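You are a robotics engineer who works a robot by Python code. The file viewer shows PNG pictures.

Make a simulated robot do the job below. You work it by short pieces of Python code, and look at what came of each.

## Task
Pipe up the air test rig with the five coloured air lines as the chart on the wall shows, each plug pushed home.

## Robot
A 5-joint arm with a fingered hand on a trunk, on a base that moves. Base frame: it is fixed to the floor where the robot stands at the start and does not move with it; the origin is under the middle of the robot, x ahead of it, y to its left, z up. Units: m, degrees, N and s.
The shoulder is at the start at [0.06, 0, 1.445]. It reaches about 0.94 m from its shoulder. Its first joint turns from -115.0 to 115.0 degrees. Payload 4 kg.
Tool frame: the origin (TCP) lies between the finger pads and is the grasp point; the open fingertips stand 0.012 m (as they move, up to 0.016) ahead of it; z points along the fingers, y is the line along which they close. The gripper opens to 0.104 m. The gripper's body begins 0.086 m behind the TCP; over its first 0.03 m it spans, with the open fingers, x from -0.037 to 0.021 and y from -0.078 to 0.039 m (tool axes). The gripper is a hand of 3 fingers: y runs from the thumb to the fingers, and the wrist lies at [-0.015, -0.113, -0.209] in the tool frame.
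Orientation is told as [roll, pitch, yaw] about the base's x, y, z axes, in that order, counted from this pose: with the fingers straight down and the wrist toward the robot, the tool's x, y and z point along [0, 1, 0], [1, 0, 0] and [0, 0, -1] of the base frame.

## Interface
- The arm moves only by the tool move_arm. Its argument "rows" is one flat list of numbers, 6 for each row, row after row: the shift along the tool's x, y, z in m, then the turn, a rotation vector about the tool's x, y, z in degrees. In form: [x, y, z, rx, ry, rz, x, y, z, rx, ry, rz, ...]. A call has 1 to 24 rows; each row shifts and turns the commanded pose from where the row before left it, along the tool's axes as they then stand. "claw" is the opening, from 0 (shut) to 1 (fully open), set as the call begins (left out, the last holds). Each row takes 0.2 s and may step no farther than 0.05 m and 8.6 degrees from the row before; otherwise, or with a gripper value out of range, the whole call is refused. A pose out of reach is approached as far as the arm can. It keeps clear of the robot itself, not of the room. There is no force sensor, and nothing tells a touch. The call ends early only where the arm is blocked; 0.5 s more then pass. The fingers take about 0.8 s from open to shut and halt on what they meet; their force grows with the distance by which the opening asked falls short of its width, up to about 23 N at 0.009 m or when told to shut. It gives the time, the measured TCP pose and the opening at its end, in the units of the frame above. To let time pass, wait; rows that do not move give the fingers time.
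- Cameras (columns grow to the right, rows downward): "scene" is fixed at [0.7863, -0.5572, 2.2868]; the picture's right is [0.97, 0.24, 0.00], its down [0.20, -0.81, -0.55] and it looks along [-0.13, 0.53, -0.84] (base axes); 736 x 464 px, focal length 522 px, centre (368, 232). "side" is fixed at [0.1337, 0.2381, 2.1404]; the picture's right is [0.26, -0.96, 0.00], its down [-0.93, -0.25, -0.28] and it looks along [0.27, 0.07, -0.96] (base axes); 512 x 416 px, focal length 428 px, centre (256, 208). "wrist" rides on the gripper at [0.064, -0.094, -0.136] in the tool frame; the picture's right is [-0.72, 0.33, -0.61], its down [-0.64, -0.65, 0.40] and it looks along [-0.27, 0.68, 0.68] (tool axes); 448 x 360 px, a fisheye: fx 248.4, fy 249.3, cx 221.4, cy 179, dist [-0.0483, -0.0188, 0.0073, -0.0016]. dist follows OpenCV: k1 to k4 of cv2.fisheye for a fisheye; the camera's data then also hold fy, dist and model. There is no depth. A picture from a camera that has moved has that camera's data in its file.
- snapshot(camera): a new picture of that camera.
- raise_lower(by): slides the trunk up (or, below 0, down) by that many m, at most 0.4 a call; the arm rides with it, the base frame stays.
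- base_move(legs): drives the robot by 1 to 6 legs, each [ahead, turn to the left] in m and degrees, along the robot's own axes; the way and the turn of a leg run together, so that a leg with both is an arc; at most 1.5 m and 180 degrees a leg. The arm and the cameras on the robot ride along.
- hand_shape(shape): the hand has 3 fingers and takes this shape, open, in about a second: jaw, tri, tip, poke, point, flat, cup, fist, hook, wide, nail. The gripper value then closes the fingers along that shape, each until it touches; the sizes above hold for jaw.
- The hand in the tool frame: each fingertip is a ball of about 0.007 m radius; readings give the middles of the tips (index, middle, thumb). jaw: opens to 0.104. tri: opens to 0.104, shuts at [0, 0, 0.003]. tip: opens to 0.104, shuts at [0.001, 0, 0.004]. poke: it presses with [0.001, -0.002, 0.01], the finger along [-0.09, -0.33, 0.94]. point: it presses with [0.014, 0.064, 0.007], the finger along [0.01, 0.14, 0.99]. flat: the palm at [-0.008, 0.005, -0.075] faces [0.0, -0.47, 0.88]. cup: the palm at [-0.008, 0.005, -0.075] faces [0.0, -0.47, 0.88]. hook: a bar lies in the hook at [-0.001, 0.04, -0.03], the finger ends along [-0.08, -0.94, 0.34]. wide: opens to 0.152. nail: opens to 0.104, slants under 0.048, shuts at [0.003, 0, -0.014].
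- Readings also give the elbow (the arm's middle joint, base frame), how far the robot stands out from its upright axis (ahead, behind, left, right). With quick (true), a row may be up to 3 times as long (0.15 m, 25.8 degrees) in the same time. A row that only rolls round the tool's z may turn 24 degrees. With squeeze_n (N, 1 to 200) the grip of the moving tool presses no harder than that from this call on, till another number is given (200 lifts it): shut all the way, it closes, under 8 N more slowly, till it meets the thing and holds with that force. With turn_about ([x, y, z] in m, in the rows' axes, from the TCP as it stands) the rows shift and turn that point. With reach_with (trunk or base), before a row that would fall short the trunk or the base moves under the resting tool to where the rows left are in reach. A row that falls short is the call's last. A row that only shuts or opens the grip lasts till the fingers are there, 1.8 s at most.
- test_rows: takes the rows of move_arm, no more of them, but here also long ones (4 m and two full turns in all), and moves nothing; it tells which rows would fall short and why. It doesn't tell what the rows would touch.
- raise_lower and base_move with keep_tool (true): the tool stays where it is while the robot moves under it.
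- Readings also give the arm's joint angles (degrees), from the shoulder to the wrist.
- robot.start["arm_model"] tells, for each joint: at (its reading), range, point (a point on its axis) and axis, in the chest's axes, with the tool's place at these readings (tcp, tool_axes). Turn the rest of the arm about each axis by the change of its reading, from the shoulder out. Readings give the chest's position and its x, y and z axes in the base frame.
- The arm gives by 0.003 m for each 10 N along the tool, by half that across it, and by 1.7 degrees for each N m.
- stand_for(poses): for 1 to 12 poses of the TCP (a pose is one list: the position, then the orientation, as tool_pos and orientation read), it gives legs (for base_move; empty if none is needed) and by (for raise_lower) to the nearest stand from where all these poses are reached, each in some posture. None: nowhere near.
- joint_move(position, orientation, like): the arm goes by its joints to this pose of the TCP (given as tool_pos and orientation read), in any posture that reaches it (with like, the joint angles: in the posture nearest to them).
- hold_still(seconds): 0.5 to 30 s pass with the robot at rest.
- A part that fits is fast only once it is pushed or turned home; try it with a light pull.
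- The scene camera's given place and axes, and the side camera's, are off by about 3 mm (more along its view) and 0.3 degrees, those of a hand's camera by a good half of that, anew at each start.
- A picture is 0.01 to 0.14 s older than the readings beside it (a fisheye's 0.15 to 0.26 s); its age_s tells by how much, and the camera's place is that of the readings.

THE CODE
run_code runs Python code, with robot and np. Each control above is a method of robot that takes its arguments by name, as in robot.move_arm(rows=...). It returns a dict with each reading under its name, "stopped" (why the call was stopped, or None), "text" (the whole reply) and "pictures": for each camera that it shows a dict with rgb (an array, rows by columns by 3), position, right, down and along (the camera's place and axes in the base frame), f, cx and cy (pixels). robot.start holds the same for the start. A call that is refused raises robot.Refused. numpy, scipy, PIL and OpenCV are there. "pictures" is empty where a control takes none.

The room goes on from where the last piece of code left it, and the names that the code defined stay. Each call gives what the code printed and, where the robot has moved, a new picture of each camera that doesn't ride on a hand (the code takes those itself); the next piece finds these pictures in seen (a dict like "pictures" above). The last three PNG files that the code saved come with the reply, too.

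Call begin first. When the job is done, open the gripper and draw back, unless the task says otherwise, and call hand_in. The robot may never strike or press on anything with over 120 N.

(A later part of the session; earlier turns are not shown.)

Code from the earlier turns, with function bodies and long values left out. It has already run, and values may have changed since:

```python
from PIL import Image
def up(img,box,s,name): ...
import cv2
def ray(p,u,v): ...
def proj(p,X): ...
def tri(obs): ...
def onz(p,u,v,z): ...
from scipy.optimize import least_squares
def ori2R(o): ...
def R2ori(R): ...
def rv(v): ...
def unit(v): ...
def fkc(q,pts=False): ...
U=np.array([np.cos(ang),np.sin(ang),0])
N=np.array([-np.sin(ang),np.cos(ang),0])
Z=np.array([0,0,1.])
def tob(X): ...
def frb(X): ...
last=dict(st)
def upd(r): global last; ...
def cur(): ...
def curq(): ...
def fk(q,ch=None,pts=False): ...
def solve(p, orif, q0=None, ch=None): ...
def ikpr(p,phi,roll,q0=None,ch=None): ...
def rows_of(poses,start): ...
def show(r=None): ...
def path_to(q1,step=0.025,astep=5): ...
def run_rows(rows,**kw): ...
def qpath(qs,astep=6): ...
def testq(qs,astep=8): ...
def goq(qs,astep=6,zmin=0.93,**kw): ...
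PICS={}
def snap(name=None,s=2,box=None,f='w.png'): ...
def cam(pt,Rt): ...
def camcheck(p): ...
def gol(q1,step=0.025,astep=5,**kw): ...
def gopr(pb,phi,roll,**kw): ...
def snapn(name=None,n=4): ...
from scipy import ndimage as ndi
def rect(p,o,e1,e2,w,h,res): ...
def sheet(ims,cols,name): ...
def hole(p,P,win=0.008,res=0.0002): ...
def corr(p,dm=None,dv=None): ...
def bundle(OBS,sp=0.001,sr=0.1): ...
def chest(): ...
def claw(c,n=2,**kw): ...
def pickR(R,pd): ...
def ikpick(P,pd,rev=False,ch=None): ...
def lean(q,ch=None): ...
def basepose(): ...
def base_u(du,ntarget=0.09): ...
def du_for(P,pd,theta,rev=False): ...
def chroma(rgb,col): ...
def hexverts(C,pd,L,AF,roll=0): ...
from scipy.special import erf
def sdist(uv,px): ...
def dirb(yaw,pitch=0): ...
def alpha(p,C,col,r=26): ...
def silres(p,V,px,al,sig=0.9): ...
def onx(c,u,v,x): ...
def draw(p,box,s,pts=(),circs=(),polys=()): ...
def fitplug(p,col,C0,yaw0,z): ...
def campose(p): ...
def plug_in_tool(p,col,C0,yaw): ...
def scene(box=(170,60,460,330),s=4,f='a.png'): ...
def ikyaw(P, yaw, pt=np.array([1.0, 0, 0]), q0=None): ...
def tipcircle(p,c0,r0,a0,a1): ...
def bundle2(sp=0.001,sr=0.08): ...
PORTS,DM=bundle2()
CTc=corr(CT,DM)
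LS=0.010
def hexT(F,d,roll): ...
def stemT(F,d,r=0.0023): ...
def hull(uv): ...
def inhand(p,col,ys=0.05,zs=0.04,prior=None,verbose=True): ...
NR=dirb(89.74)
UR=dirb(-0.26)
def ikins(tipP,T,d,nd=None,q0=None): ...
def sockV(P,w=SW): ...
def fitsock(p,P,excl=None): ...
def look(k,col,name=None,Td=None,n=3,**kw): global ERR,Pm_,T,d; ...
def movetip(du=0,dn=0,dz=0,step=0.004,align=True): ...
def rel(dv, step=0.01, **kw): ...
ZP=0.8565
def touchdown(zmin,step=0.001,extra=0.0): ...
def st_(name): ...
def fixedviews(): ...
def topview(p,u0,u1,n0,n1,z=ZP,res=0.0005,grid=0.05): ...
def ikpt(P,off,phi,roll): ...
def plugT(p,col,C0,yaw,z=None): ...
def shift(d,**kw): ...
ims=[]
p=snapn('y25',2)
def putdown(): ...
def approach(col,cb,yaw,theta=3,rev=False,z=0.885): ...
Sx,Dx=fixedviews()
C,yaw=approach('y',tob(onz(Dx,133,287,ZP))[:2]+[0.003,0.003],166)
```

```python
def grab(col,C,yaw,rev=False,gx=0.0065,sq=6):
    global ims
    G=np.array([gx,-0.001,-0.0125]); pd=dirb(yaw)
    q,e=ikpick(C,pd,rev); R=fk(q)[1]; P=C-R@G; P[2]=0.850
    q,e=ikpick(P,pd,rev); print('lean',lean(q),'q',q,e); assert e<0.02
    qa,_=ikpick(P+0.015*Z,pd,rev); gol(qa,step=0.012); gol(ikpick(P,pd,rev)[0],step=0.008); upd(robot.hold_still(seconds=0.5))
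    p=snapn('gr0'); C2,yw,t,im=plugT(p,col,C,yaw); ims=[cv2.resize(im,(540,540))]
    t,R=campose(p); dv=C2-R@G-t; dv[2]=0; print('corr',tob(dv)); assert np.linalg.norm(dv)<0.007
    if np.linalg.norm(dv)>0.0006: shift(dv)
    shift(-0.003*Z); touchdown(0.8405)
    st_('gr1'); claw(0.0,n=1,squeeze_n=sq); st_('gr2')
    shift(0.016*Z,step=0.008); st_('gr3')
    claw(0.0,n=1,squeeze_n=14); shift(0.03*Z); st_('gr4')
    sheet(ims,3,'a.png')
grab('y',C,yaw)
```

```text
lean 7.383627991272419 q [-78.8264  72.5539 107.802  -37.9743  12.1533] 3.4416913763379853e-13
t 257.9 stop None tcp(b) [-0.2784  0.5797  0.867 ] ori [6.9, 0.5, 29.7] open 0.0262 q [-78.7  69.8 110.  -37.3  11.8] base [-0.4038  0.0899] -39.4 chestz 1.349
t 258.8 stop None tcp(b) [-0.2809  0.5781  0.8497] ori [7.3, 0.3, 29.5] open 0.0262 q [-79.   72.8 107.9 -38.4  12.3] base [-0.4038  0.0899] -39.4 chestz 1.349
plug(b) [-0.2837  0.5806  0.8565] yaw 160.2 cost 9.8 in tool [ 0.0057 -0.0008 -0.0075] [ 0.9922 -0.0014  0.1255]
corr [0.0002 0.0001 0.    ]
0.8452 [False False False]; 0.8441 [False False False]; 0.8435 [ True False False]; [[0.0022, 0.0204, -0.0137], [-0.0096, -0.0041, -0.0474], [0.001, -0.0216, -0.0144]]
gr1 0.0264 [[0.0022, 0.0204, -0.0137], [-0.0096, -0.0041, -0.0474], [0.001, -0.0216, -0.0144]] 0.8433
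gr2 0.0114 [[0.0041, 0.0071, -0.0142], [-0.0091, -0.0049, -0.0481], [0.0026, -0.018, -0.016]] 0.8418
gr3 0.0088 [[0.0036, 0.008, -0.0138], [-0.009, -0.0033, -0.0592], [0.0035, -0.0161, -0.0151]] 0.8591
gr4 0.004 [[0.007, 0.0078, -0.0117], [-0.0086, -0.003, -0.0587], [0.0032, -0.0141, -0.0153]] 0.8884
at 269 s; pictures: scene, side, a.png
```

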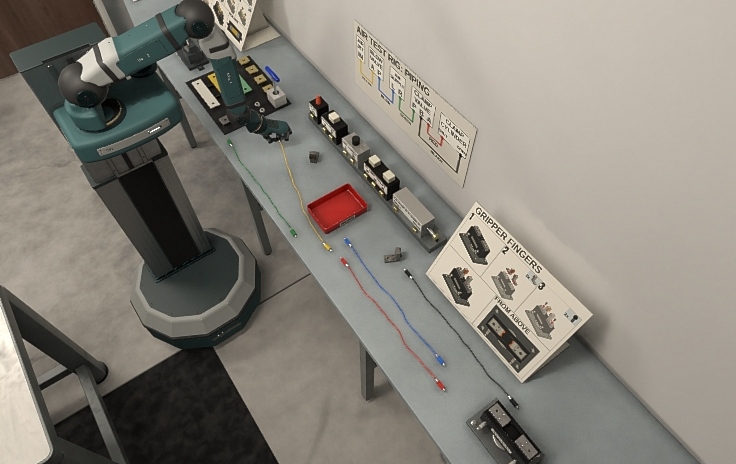

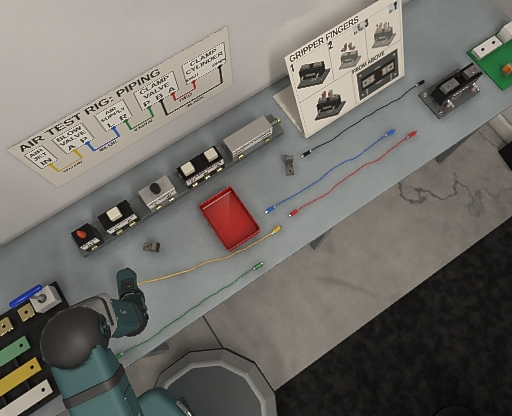

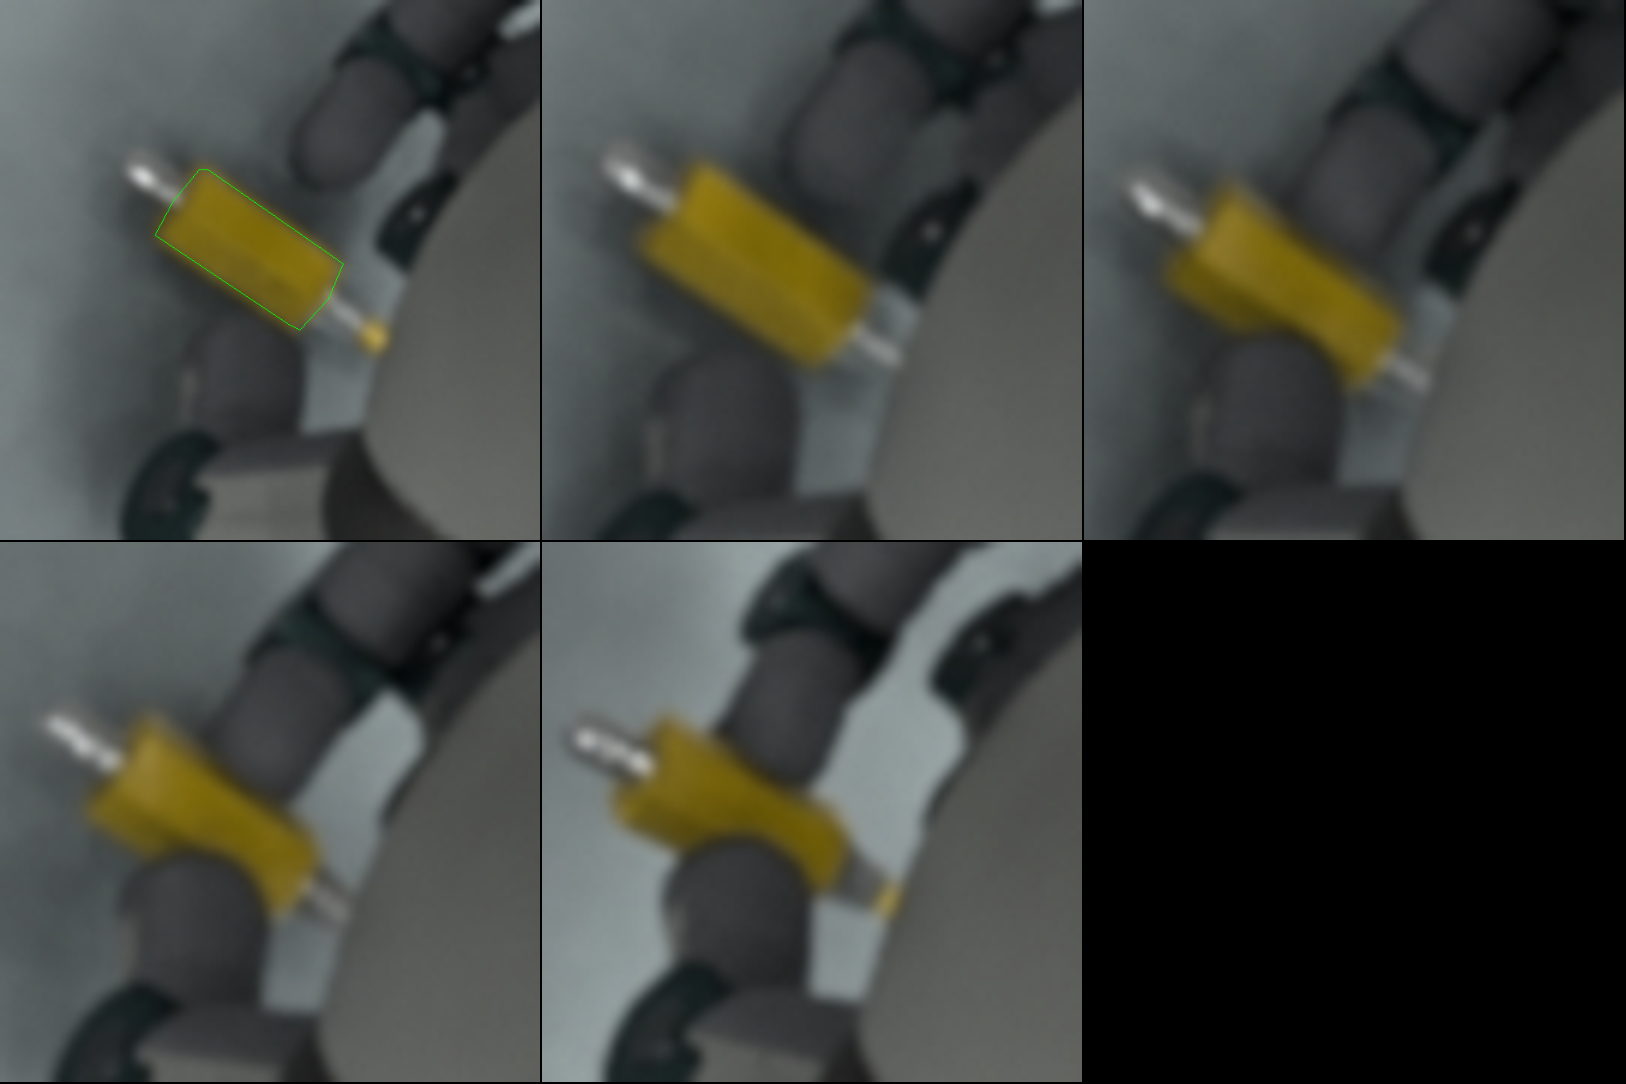

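```python
ims=[]
st_('t0')
for s in (10,8,6):
    claw(0.0,n=1,squeeze_n=s); st_('t%d'%s)
sheet(ims,4,'a.png')
```

```text
t0 0.004 [[0.007, 0.0078, -0.0117], [-0.0086, -0.003, -0.0587], [0.0032, -0.0141, -0.0153]] 0.8884
t10 0.0047 [[0.0089, 0.0074, -0.0128], [-0.0086, -0.003, -0.0587], [0.0051, -0.0136, -0.0152]] 0.8884
t8 0.0048 [[0.0052, 0.008, -0.0133], [-0.0086, -0.003, -0.0587], [0.0045, -0.0146, -0.0146]] 0.8884
t6 0.0053 [[0.0046, 0.0074, -0.014], [-0.0086, -0.003, -0.0587], [0.0045, -0.0146, -0.0146]] 0.8884
at 273 s; pictures: scene, side
```

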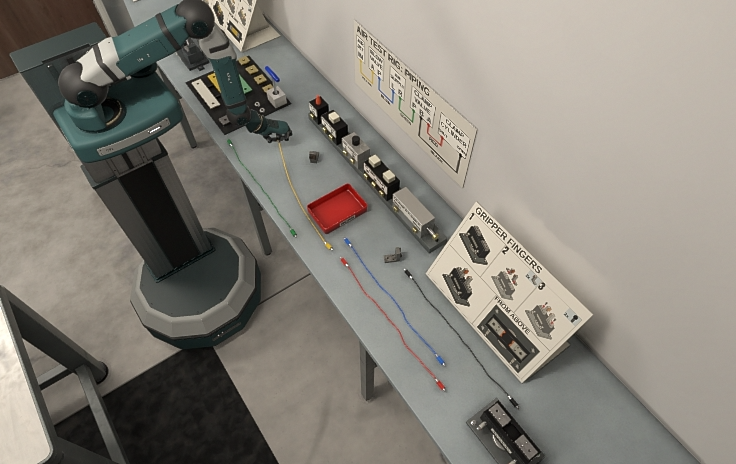

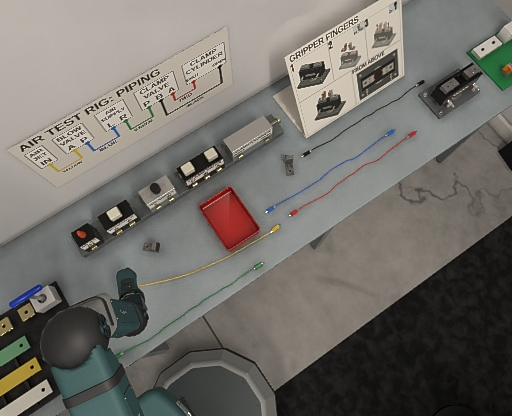

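```python
sheet([draw(PICS[k],(180,175,270,265),5) for k in ('t0','t10','t8','t6')],4,'c.png')
```

```text
at 273 s; pictures: c.png
```

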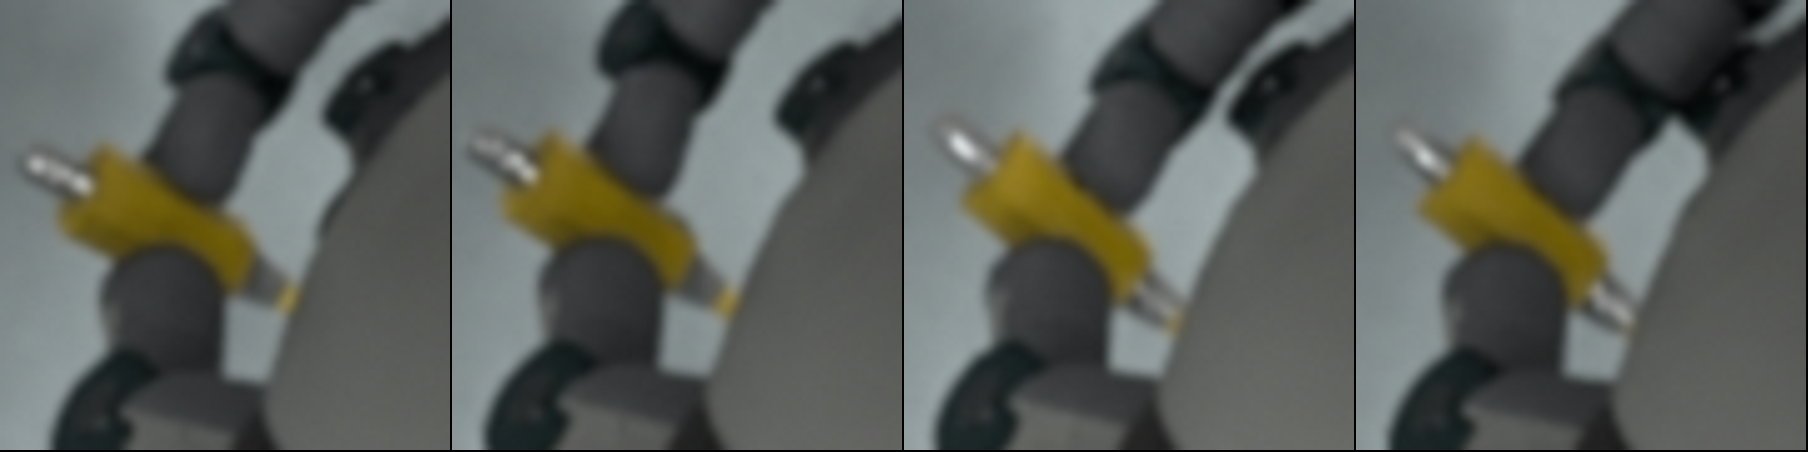

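```python
claw(0.0,n=1,squeeze_n=7)
shift(0.02*Z-0.02*N)
base_u(-0.24); print(last['opening'],last['fingertips'])
Sx,Dx=fixedviews(); a=topview(Dx,-0.6,0.3,0.35,0.85,res=0.0008)
q,e=ikyaw(frb([-0.42,0.62,0.93]),130); print(q,e); gol(q); print(last['opening'],last['fingertips'])
upd(robot.base_move(legs=[[0.3,float(np.clip(-basepose()[1],-2,2))]],keep_tool=True)); show(); print(last['opening'],last['fingertips'])
q,e=ikyaw(frb([-0.32,0.67,0.915]),92); print(q,e); gol(q); upd(robot.hold_still(seconds=0.5)); print(last['opening'],last['fingertips'])
Sx,Dx=fixedviews(); b=topview(Dx,-0.6,0.3,0.35,0.85,res=0.0008); sheet([a,b],1,'b.png')
p=snapn('y30'); up(p['rgb'],(120,120,300,300),6,'w.png')
```

```text
t 276.7 stop None tcp(b) [-0.5078  0.5541  0.9075] ori [7.2, 0.3, 28.6] open 0.0047 q [-78.6  62.8 117.6 -37.7  11.9] base [-0.6422  0.0835] -40.7 chestz 1.3464
0.0047 [[0.0046, 0.0074, -0.014], [-0.0086, -0.003, -0.0587], [0.0033, -0.0151, -0.0147]]
[-70.2065  70.674   71.8078  37.5183  29.9691] 1.2490009027033011e-14
t 279.3 stop None tcp(b) [-0.421   0.6184  0.9314] ori [0.0, 36.9, -0.3] open 0.0047 q [-70.2  70.2  72.6  37.1  29.9] base [-0.642   0.0835] -40.7 chestz 1.3474
0.0047 [[0.003, 0.0078, -0.0136], [-0.0086, -0.003, -0.0587], [0.003, -0.0152, -0.0142]]
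t 285.9 stop None tcp(b) [-0.4196  0.6203  0.9306] ori [0.0, 37.0, -0.6] open 0.0045 q [-100.8   66.4   81.5   31.9   61. ] base [-0.3377  0.0873] -40.3 chestz 1.3474
0.0045 [[0.003, 0.0078, -0.0136], [-0.0086, -0.003, -0.0587], [0.0036, -0.0148, -0.0148]]
[-90.3919  70.4521  75.4955  34.0524  88.4824] 2.220446049250313e-14
t 288.0 stop None tcp(b) [-0.3179  0.671   0.9168] ori [-0.1, 36.9, -38.4] open 0.0056 q [-90.2  70.3  75.5  34.   88.3] base [-0.3379  0.0873] -40.3 chestz 1.3474
0.0057 [[0.0045, 0.0067, -0.0127], [-0.0086, -0.003, -0.0587], [0.002, -0.0151, -0.0153]]
at 288 s; pictures: scene, side, b.png, w.png
```

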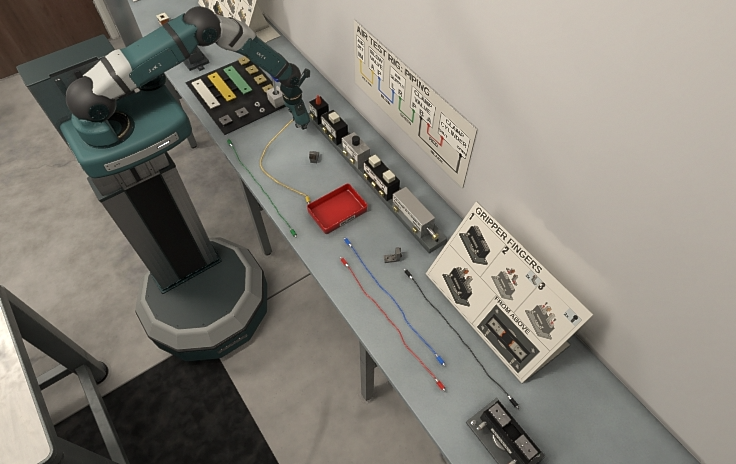

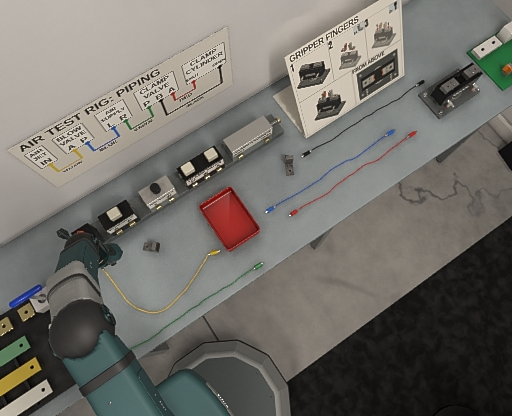

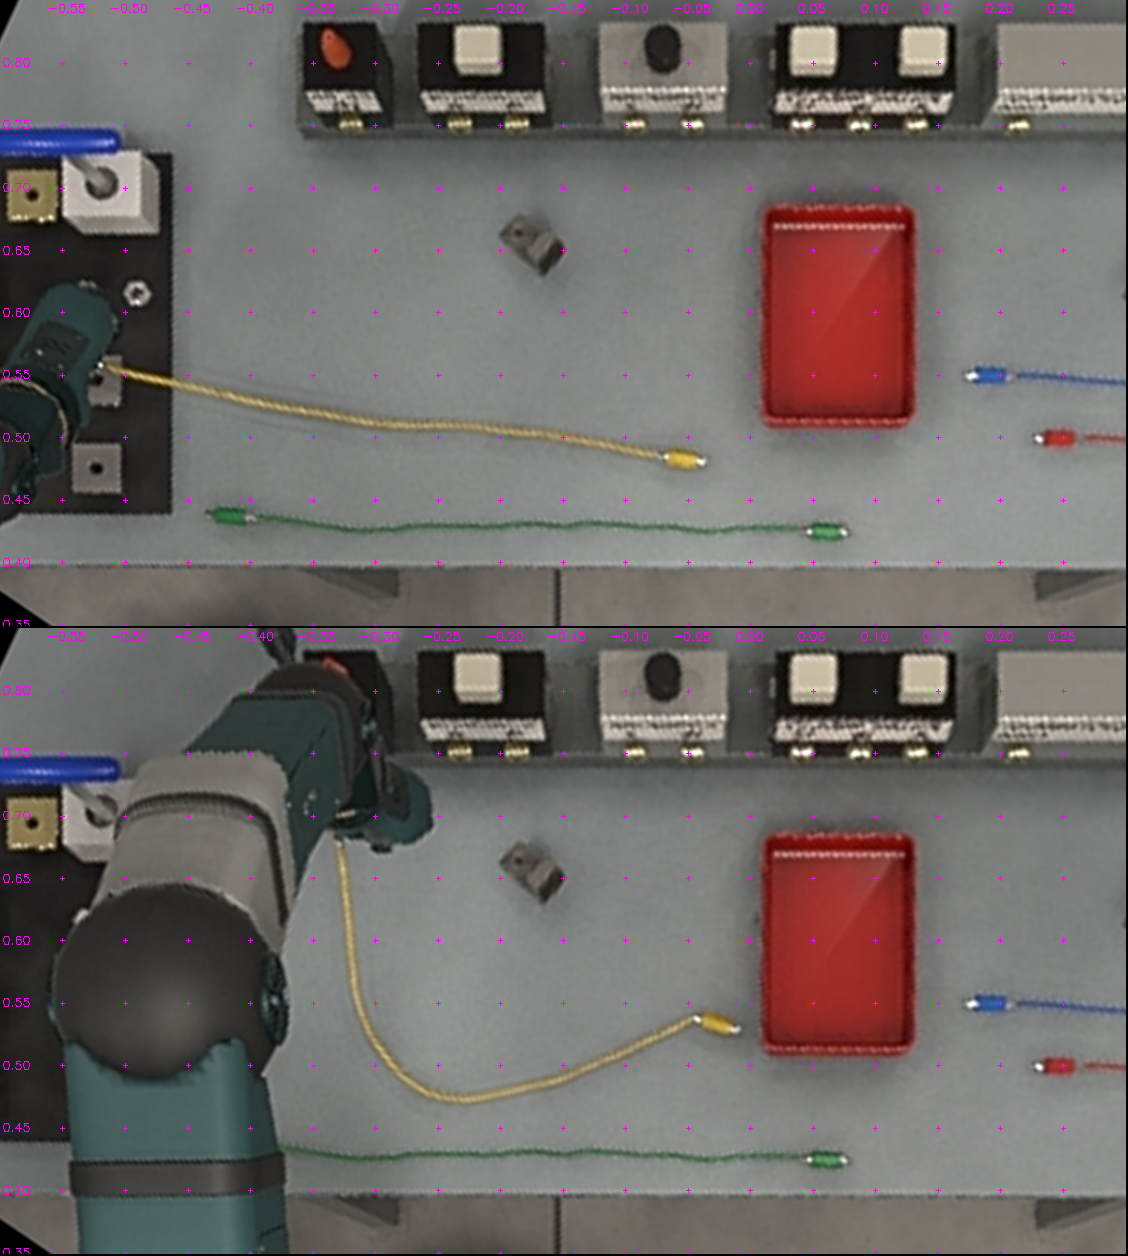

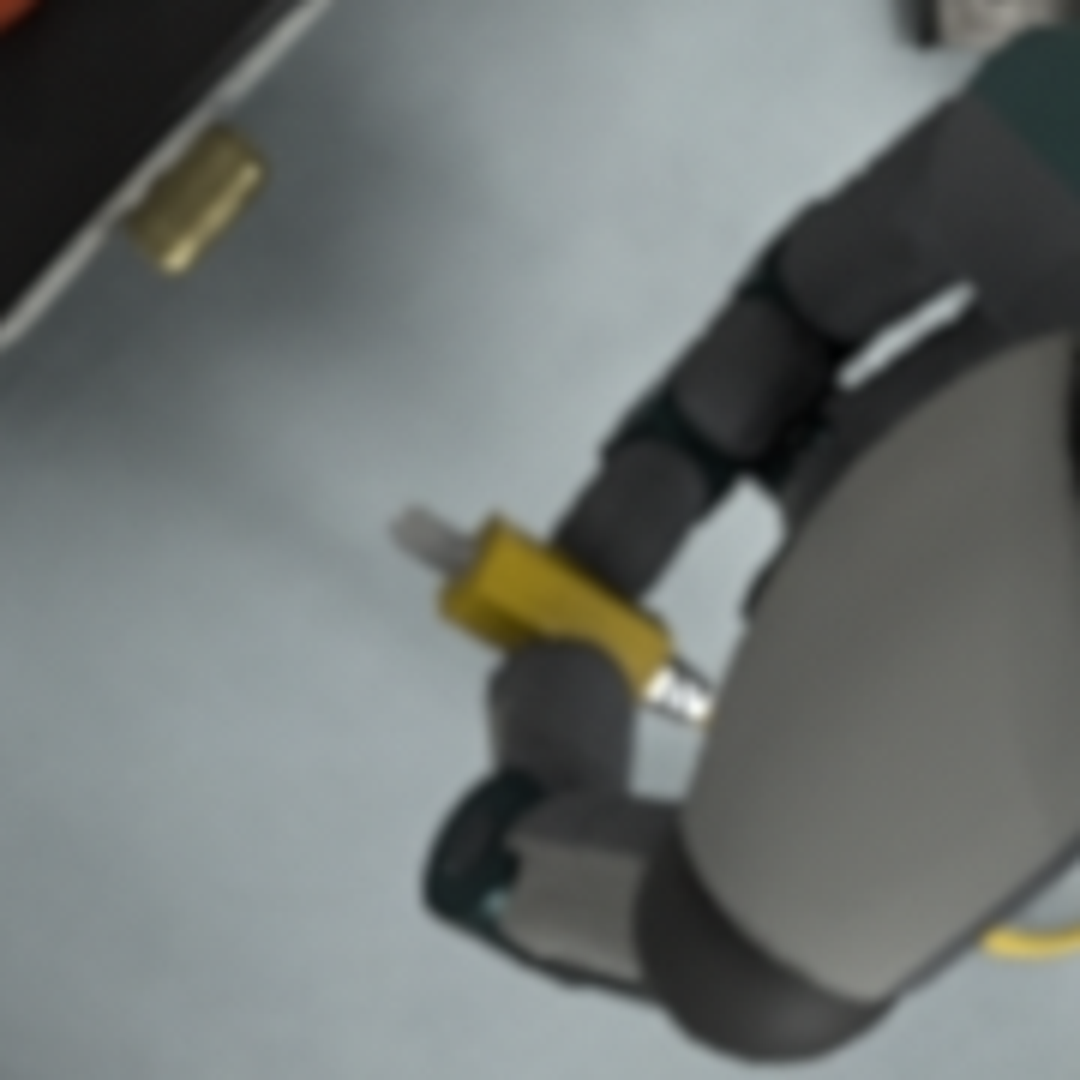

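```python
ZS0=0.125
def inhand(p,col,verbose=True,zs0=None,ft=None):
    zs0=ZS0 if zs0 is None else zs0
    ft=np.array(p['last']['fingertips']) if ft is None else ft; mid=(ft[0]+ft[2])/2; nn=unit(ft[0]-ft[2])
    xs,yy=np.meshgrid(np.arange(178,240),np.arange(190,248)); px=np.stack([xs.ravel(),yy.ravel()],1).astype(float)
    th=proj(CTc,ft[2]); keep=(np.hypot(*(px-th).T)>15.0)&~((px[:,1]>th[1])&(np.abs(px[:,0]-th[0])<14))
    c=chroma(p['rgb'][yy,xs],col)
    if col=='k':
        keep&=np.hypot(*(px-proj(CTc,ft[0])).T)>13.5
    bg=np.percentile(c,25)
    fg=np.maximum(ndi.maximum_filter(ndi.gaussian_filter(c,0.7),5),bg+0.5*(np.percentile(c,96)-bg))
    al=((c-bg)/(fg-bg)).clip(0,1).ravel()
    def par(x):
        d=unit([1,x[3],x[4]]); return np.array([0.003,x[1],x[2]])+d*(x[0]-0.003)/d[0],d
    x0=[0.0175,mid[1],mid[2]+0.001,-nn[0]/nn[1],zs0,0]
    F0,d0=par(x0); keep&=sdist(proj(CTc,hexT(F0,d0,0)),px)<6
    if EXC is not None: keep&=sdist(EXC,px)>2
    px,al=px[keep],al[keep]
    def f(x):
        F,d=par(x); m=0.5*(1-erf(sdist(proj(CTc,hexT(F,d,x[5])),px)/1.3)); w=0.5*(1+erf((sdist(proj(CTc,stemT(F,d)),px))/1.3))
        return np.r_[(m*w-al),(np.array([0.003,x[1],x[2]])-mid)@nn/0.0001,(d@nn)/0.02,(x[4]-zs0)/0.04]
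    best=None
    for r0 in (0,30):
        x0[5]=r0
        s=least_squares(f,x0,x_scale=[1e-3,1e-3,1e-3,.05,.05,10],loss='soft_l1',f_scale=0.4,max_nfev=40)
        if best is None or s.cost<best.cost: best=s
    F,d=par(best.x); T=F+d*LS
    if verbose: print('inhand x',best.x,'tip',T,'cost',round(best.cost,1))
    im=draw(p,(180,175,270,265),6,polys=[hull(proj(CTc,hexT(F,d,best.x[5]))),hull(proj(CTc,stemT(F,d)))])
    return T,d,im
EXC=None
ims=[]
for k in ('gr2','gr3','t6','y30'):
    T,d,im=inhand(PICS[k],'y'); ims.append(im)
    if k=='gr2':
        t,R=campose(PICS[k]); print('tip z',(t+R@T)[2],'pitch',np.degrees((R@d)[2]))
sheet(ims,2,'a.png')
```

```text
inhand x [ 0.0172 -0.0056 -0.0133 -0.0503  0.0758 40.925 ] tip [ 0.0271 -0.0068 -0.0115] cost 10.8
tip z 0.8579829606618316 pitch 3.0082416443481113
inhand x [ 0.017  -0.0041 -0.0131 -0.0088  0.1176 39.0919] tip [ 0.0269 -0.0043 -0.0103] cost 9.4
inhand x [ 0.0187 -0.0036 -0.0124  0.0072  0.0496 46.7854] tip [ 0.0287 -0.0035 -0.0111] cost 9.3
inhand x [ 0.0171 -0.0044 -0.0123 -0.1085  0.0587 46.2769] tip [ 0.027  -0.007  -0.0109] cost 11.0
at 288 s; pictures: a.png
```

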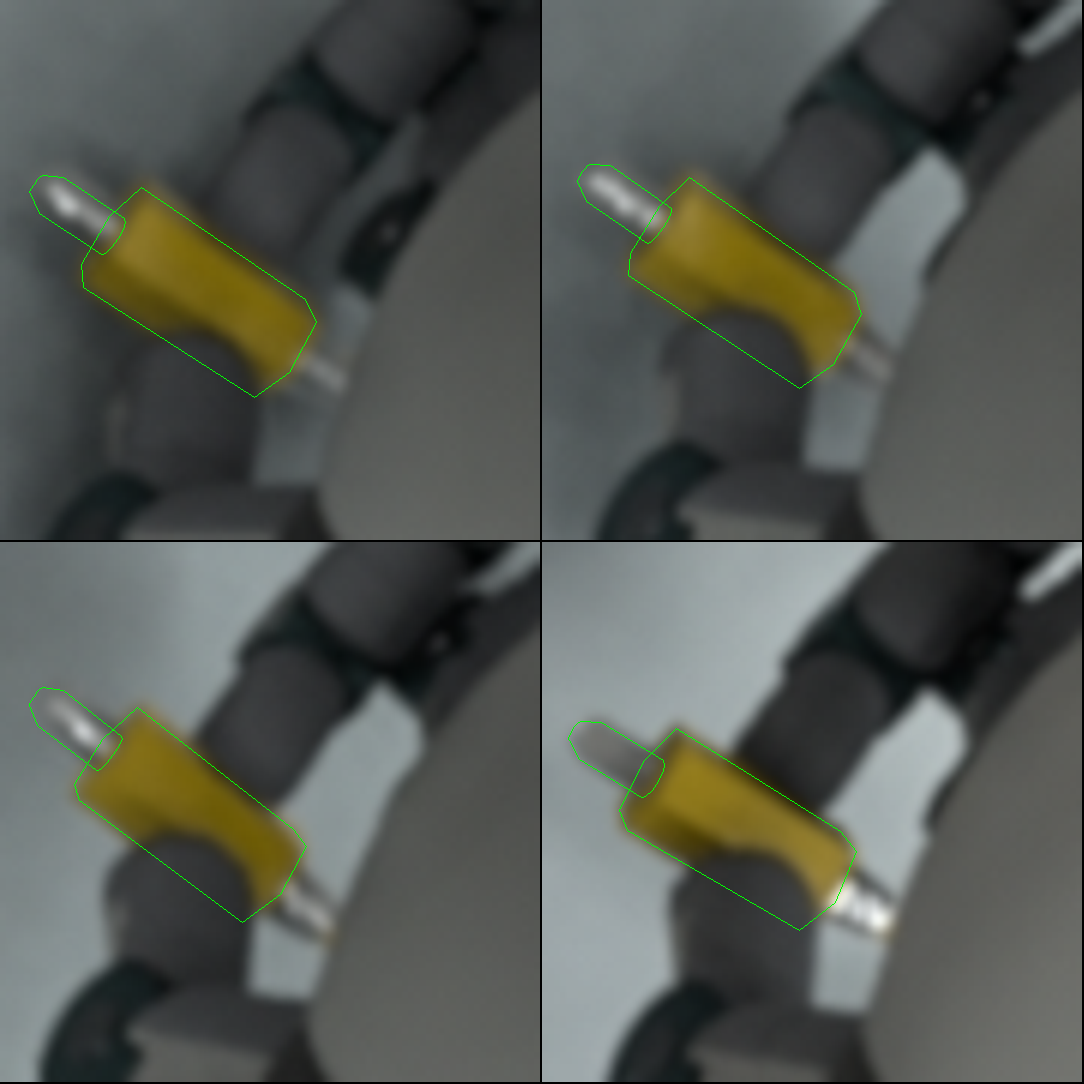

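```python
BOX=(160,155,270,265)
def look(k,col,name=None,n=3,fitp=True):
    global T,d,ERR,EXC,PS
    p=snapn(name or 'lk',n); t,R=campose(p); c=corr(p,DM)
    EXC=proj(c,sockV(PORTS[k]))
    if fitp: T,d,im=inhand(p,col,verbose=False)
    F=T-d*LS; ex=proj(CTc,np.r_[hexT(F,d,45),stemT(F,d)])
    PS,x=fitsock(p,PORTS[k],ex); tip=t+R@T; tip2=cur()[0]+cur()[1]@T
    ERR=np.array([(tip-PS)@UR,(tip-PS)@NR,0.5*(tip[2]+tip2[2])-PS[2]])
    np.set_printoptions(precision=1)
    print('sock',x*1e3,'ERR(u,n,z)',ERR*1e3,'dz cam/tool %.1f %.1f'%((tip[2]-PS[2])*1e3,(tip2[2]-PS[2])*1e3),'yaw,pitch',np.degrees([(R@d)@UR,(R@d)[2]]),'T',T*1e3,'tcp n %.1f'%(tob(t)[1]*1e3),'ft',np.array(last['fingertips'])[[0,2]].ravel()*1e3)
    np.set_printoptions(precision=4)
    im=draw(p,BOX,5,polys=[hull(proj(CTc,hexT(F,d,45))),hull(proj(CTc,stemT(F,d))),hull(proj(c,sockV(PS,x[2])))],pts=[proj(c,PS)])
    return np.concatenate([im,draw(p,BOX,5)],0)
T,d,im=inhand(PICS['y30'],'y')
q=ikins(PORTS[0]-NR*0.012,T,d); print(q); gol(q,step=0.008); upd(robot.hold_still(seconds=0.5))
ims=[look(0,'y')]
movetip(-ERR[0],-ERR[1]-0.006,-ERR[2]); ims.append(look(0,'y'))
movetip(-ERR[0],-ERR[1]-0.002,-ERR[2]*0.5,align=False); ims.append(look(0,'y'))
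sheet(ims,3,'a.png')
```

```text
inhand x [ 0.0171 -0.0044 -0.0123 -0.1085  0.0587 46.2769] tip [ 0.027  -0.007  -0.0109] cost 11.0
[-89.8488  76.5309  66.1696  38.3526  97.157 ]
t 289.8 stop None tcp(b) [-0.3116  0.6914  0.891 ] ori [-1.5, 36.8, -48.6] open 0.0057 q [-89.8  76.5  66.3  38.   97.1] base [-0.3379  0.0873] -40.3 chestz 1.3474
sock [ 1.9 -0.8 16. ] ERR(u,n,z) [  0.3 -12.2  -1.1] dz cam/tool -1.0 -1.2 yaw,pitch [-0.5 -0.7] T [ 26.7  -7.  -10.5] tcp n 691.5 ft [  4.5   6.7 -12.7   2.  -15.1 -15.3]
sock [ 0.4  2.  24.7] ERR(u,n,z) [ 0.3 -7.8 -1.9] dz cam/tool -2.0 -1.9 yaw,pitch [-0.4 -3.7] T [26.6 -6.4 -8.7] tcp n 698.8 ft [  4.7   6.5 -13.2   2.8 -15.4 -13.6]
sock [-38.1  11.3 100.6] ERR(u,n,z) [ 37.5 -11.1  -0.8] dz cam/tool -0.5 -1.1 yaw,pitch [-0.4 -3.7] T [26.6 -6.4 -8.7] tcp n 704.7 ft [  4.7   6.5 -13.2   2.8 -15.4 -13.6]
at 293 s; pictures: scene, side, a.png
```

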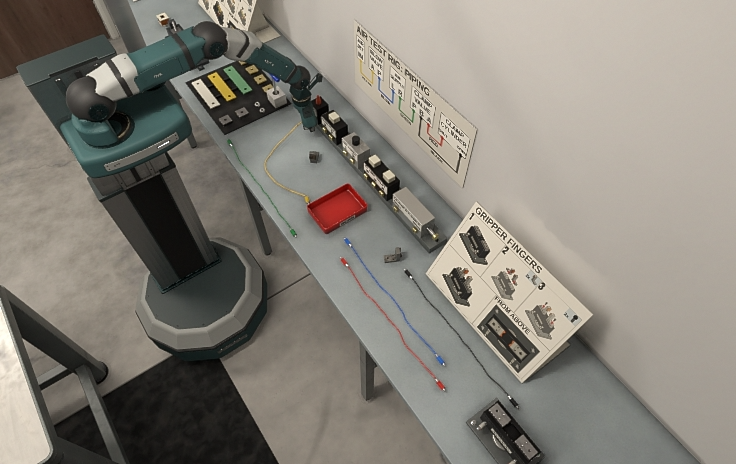

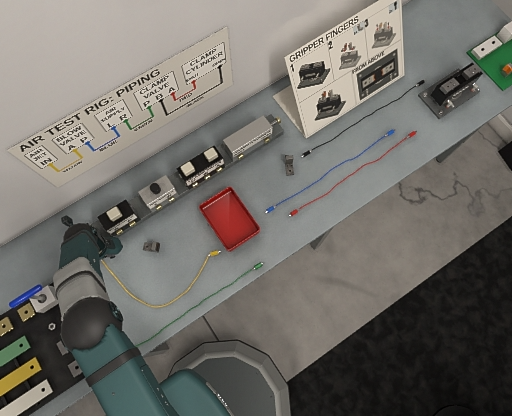

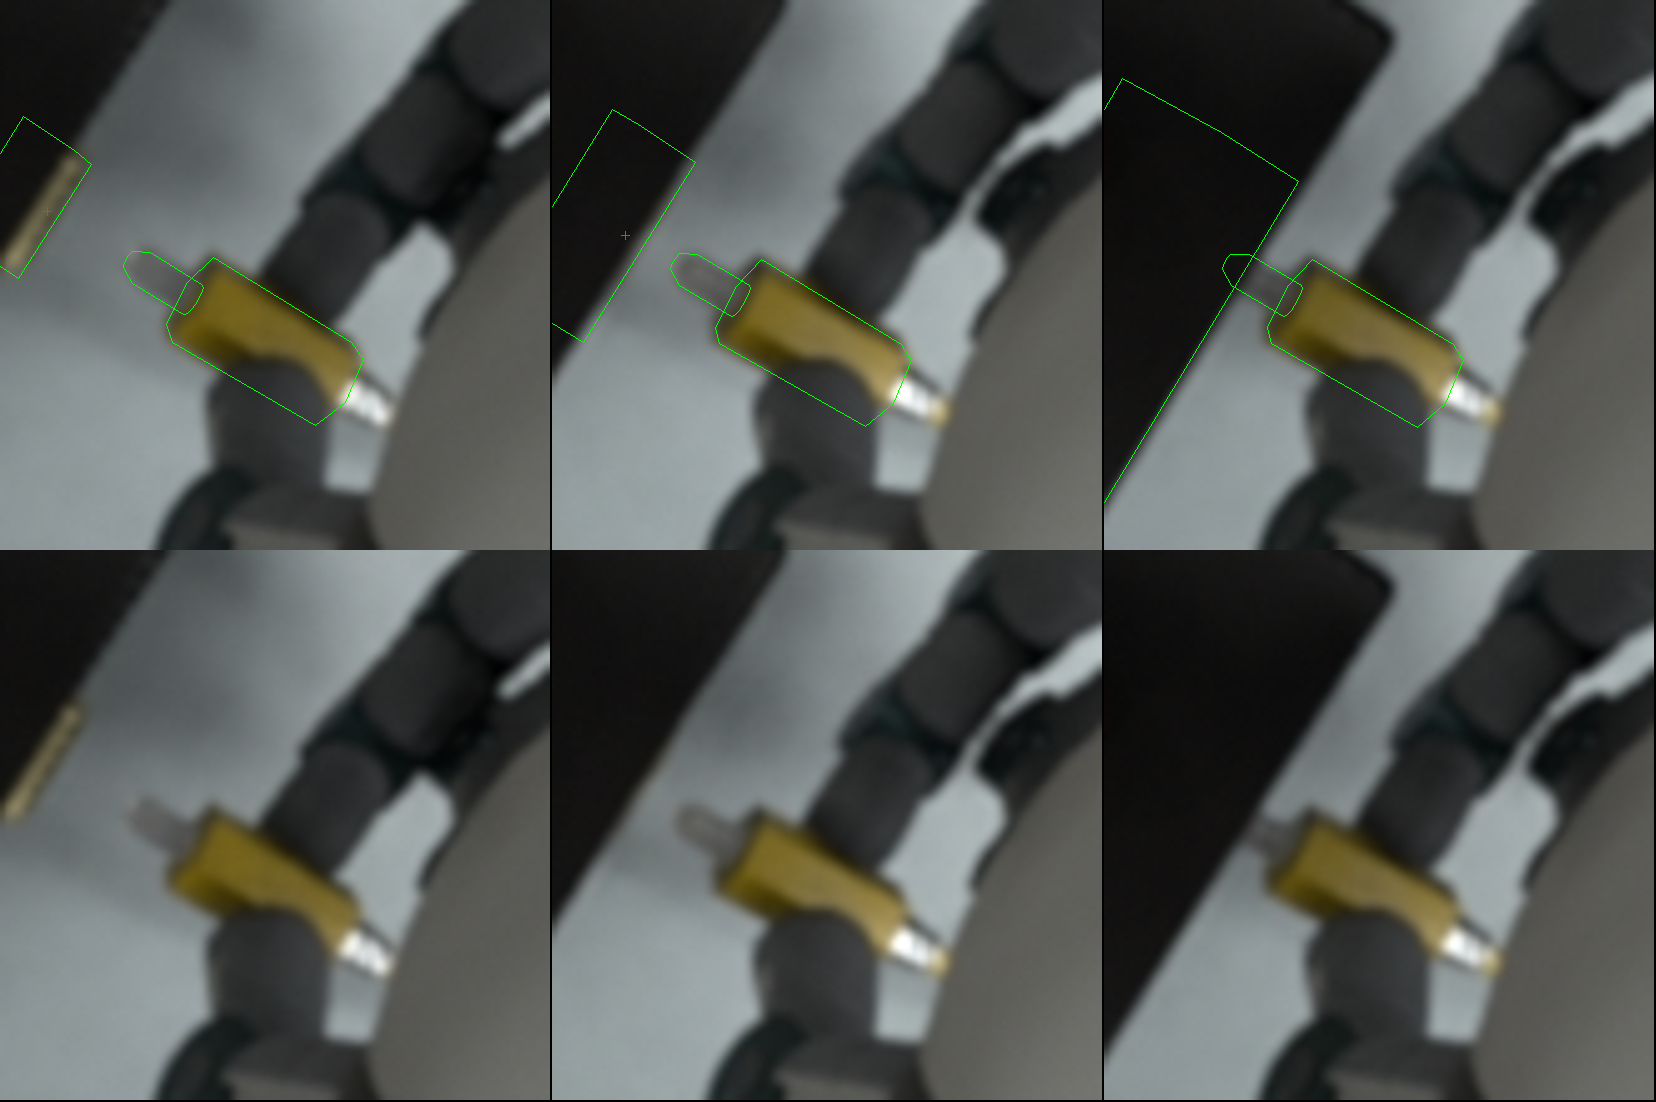

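```python
PS0=PORTS[0]+UR*0.0019-NR*0.0008
def peek(col,PSx,name=None,n=2):
    global EXC
    p=snapn(name or 'pk',n); t,R=campose(p); c=corr(p,DM)
    F=T-d*LS; tip=t+R@T; e=tip-PSx
    np.set_printoptions(precision=1); print('rigid tip-socket',np.array([e@UR,e@NR,e[2]])*1e3,'ft',np.array(last['fingertips'])[[0,2]].ravel()*1e3,'open',last['opening'],last['stopped']); np.set_printoptions(precision=4)
    return draw(p,(180,170,270,260),5,polys=[hull(proj(CTc,hexT(F,d,45))),hull(proj(c,sockV(PSx)))])
ims=[peek('y',PS0)]
for i in range(3):
    movetip(0,0.002,0,step=0.001,align=False); ims.append(peek('y',PS0))
sheet(ims,4,'a.png')
```

```text
rigid tip-socket [-2.5  1.  -0.5] ft [  4.7   6.5 -13.2   2.8 -15.4 -13.6] open 0.0053 None
rigid tip-socket [-2.3  2.4 -1. ] ft [  3.    8.  -12.4   2.8 -15.4 -13.6] open 0.0053 None
rigid tip-socket [-3.9  2.5 -2.4] ft [  3.    8.  -12.4   2.8 -15.4 -13.6] open 0.0053 None
rigid tip-socket [-3.2  5.3 -1.7] ft [  3.    8.  -12.4   2.8 -15.4 -13.6] open 0.0053 None
at 297 s; pictures: scene, side, a.png
```

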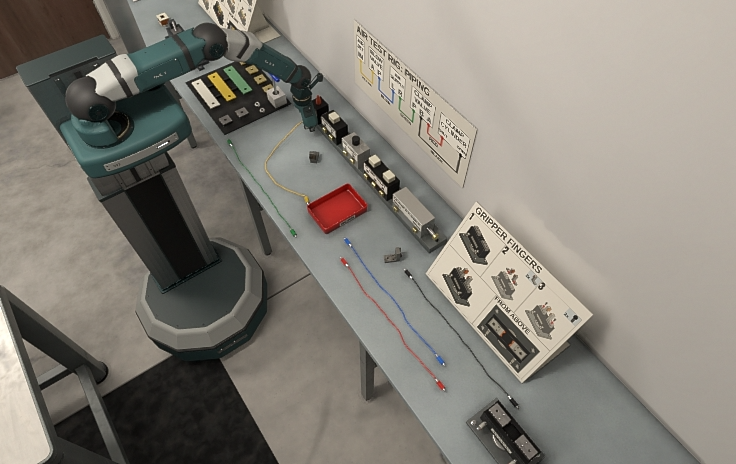

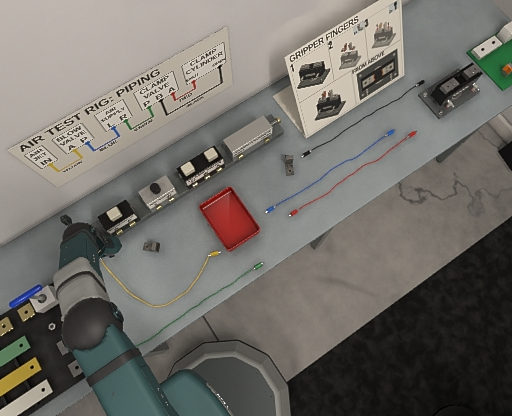

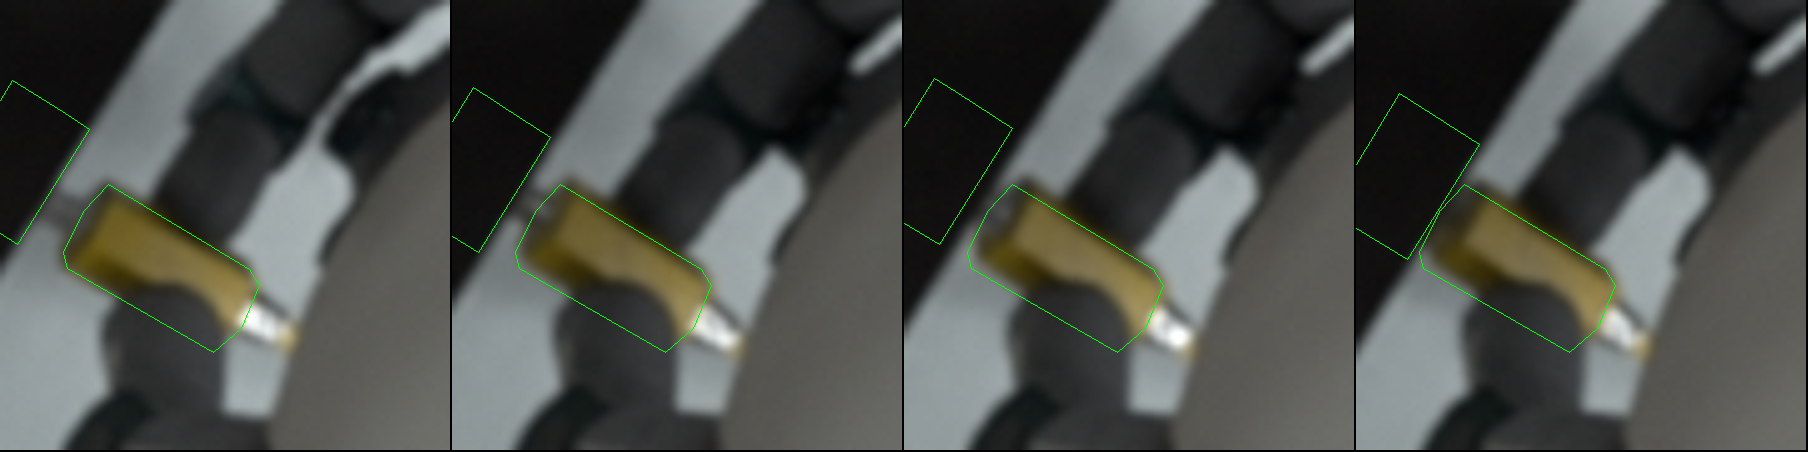

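```python
ims=[]
for i in range(3):
    movetip(0,0.002,0,step=0.001,align=False); ims.append(peek('y',PS0))
sheet(ims,4,'a.png'); up(PICS['pk']['rgb'],(100,60,380,330),4,'w.png')
```

```text
rigid tip-socket [-3.6  5.9 -2.6] ft [  3.    8.  -12.4   0.8 -14.3 -14.5] open 0.0053 None
rigid tip-socket [-3.2  5.9 -1.4] ft [  3.    8.  -12.4   0.8 -14.3 -14.5] open 0.0054 None
rigid tip-socket [-3.1 10.3 -1.2] ft [  3.    8.  -12.4   1.1 -14.3 -14. ] open 0.0055 None
at 301 s; pictures: scene, side, a.png, w.png
```

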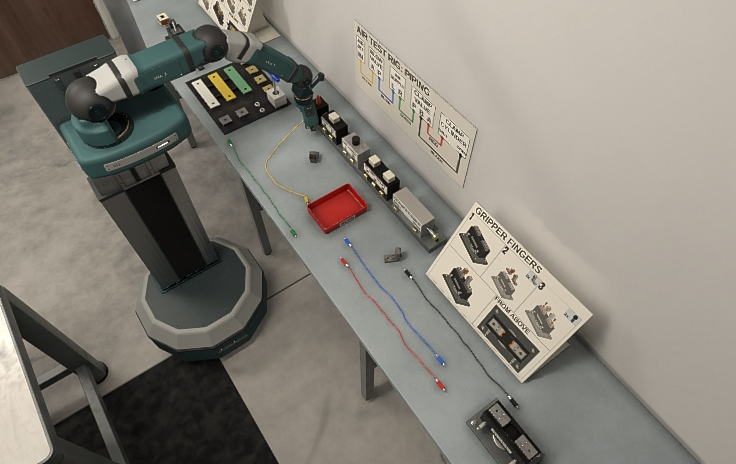

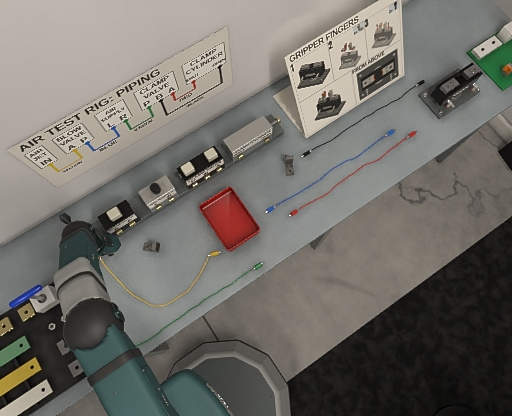

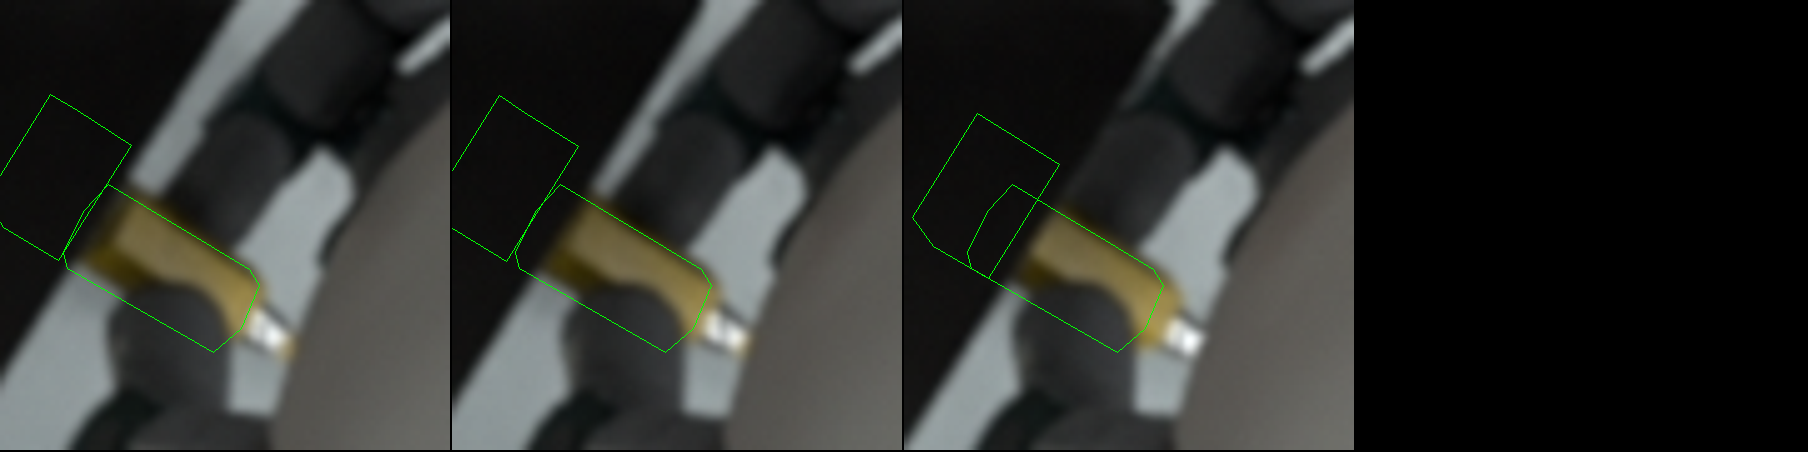

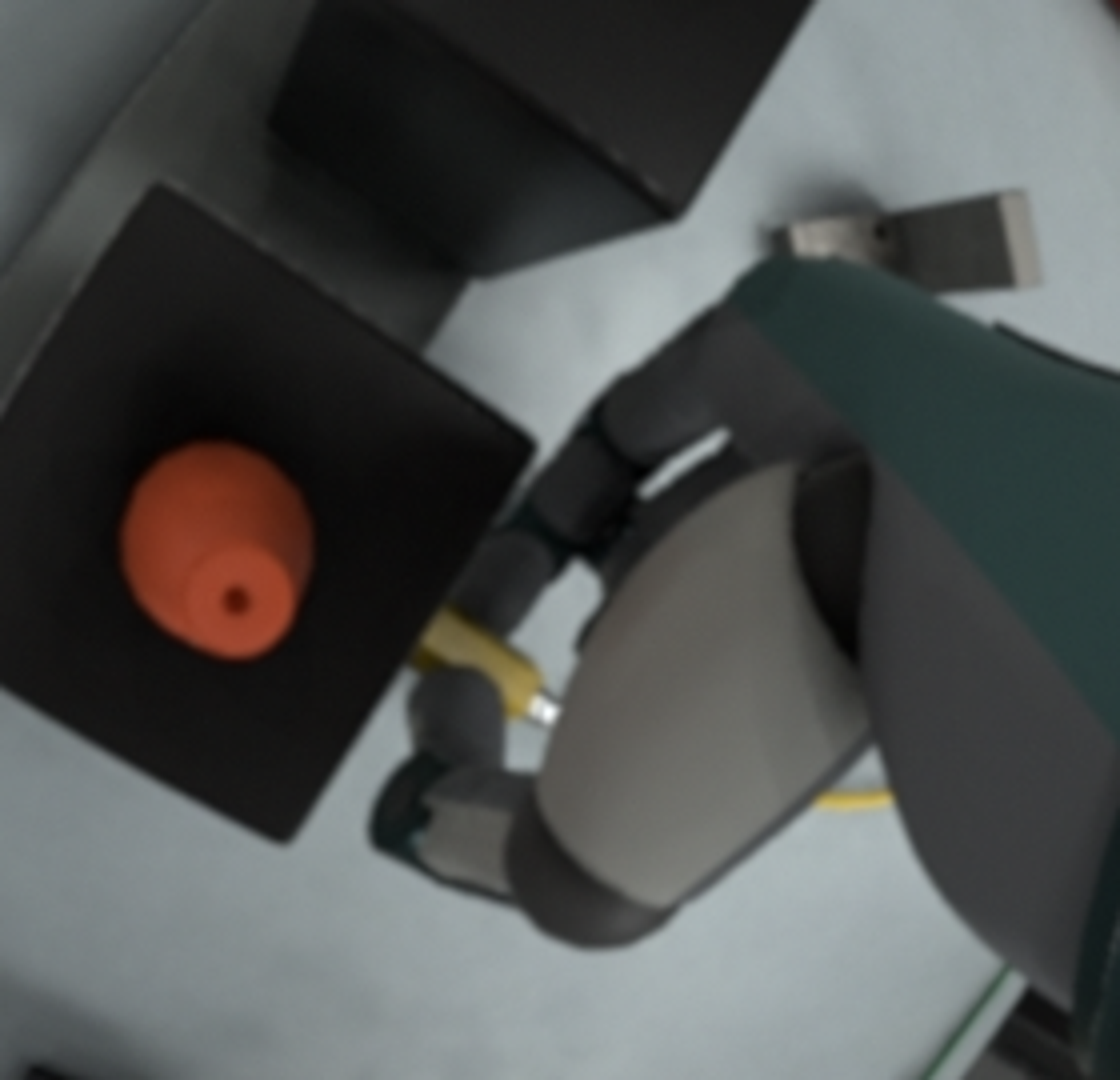

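```python
ims=[]
for dn in (0.0015,0.0015,-0.004,-0.003):
    movetip(0,dn,0,step=0.001,align=False); ims.append(peek('y',PS0))
sheet(ims,4,'a.png')
```

```text
rigid tip-socket [-3.2 11.  -0.1] ft [  3.    8.  -12.4   1.5 -14.1 -14.8] open 0.0055 None
rigid tip-socket [-2.4 12.7 -1.6] ft [  3.    8.  -12.4   1.6 -14.8 -13.9] open 0.0054 None
rigid tip-socket [-2.  10.2  0.3] ft [  3.    8.  -12.4   2.2 -15.  -13.7] open 0.0054 None
rigid tip-socket [-3.8 10.6  0.2] ft [  3.    8.  -12.4   2.9 -14.4 -14.6] open 0.0055 None
at 306 s; pictures: scene, side, a.png
```

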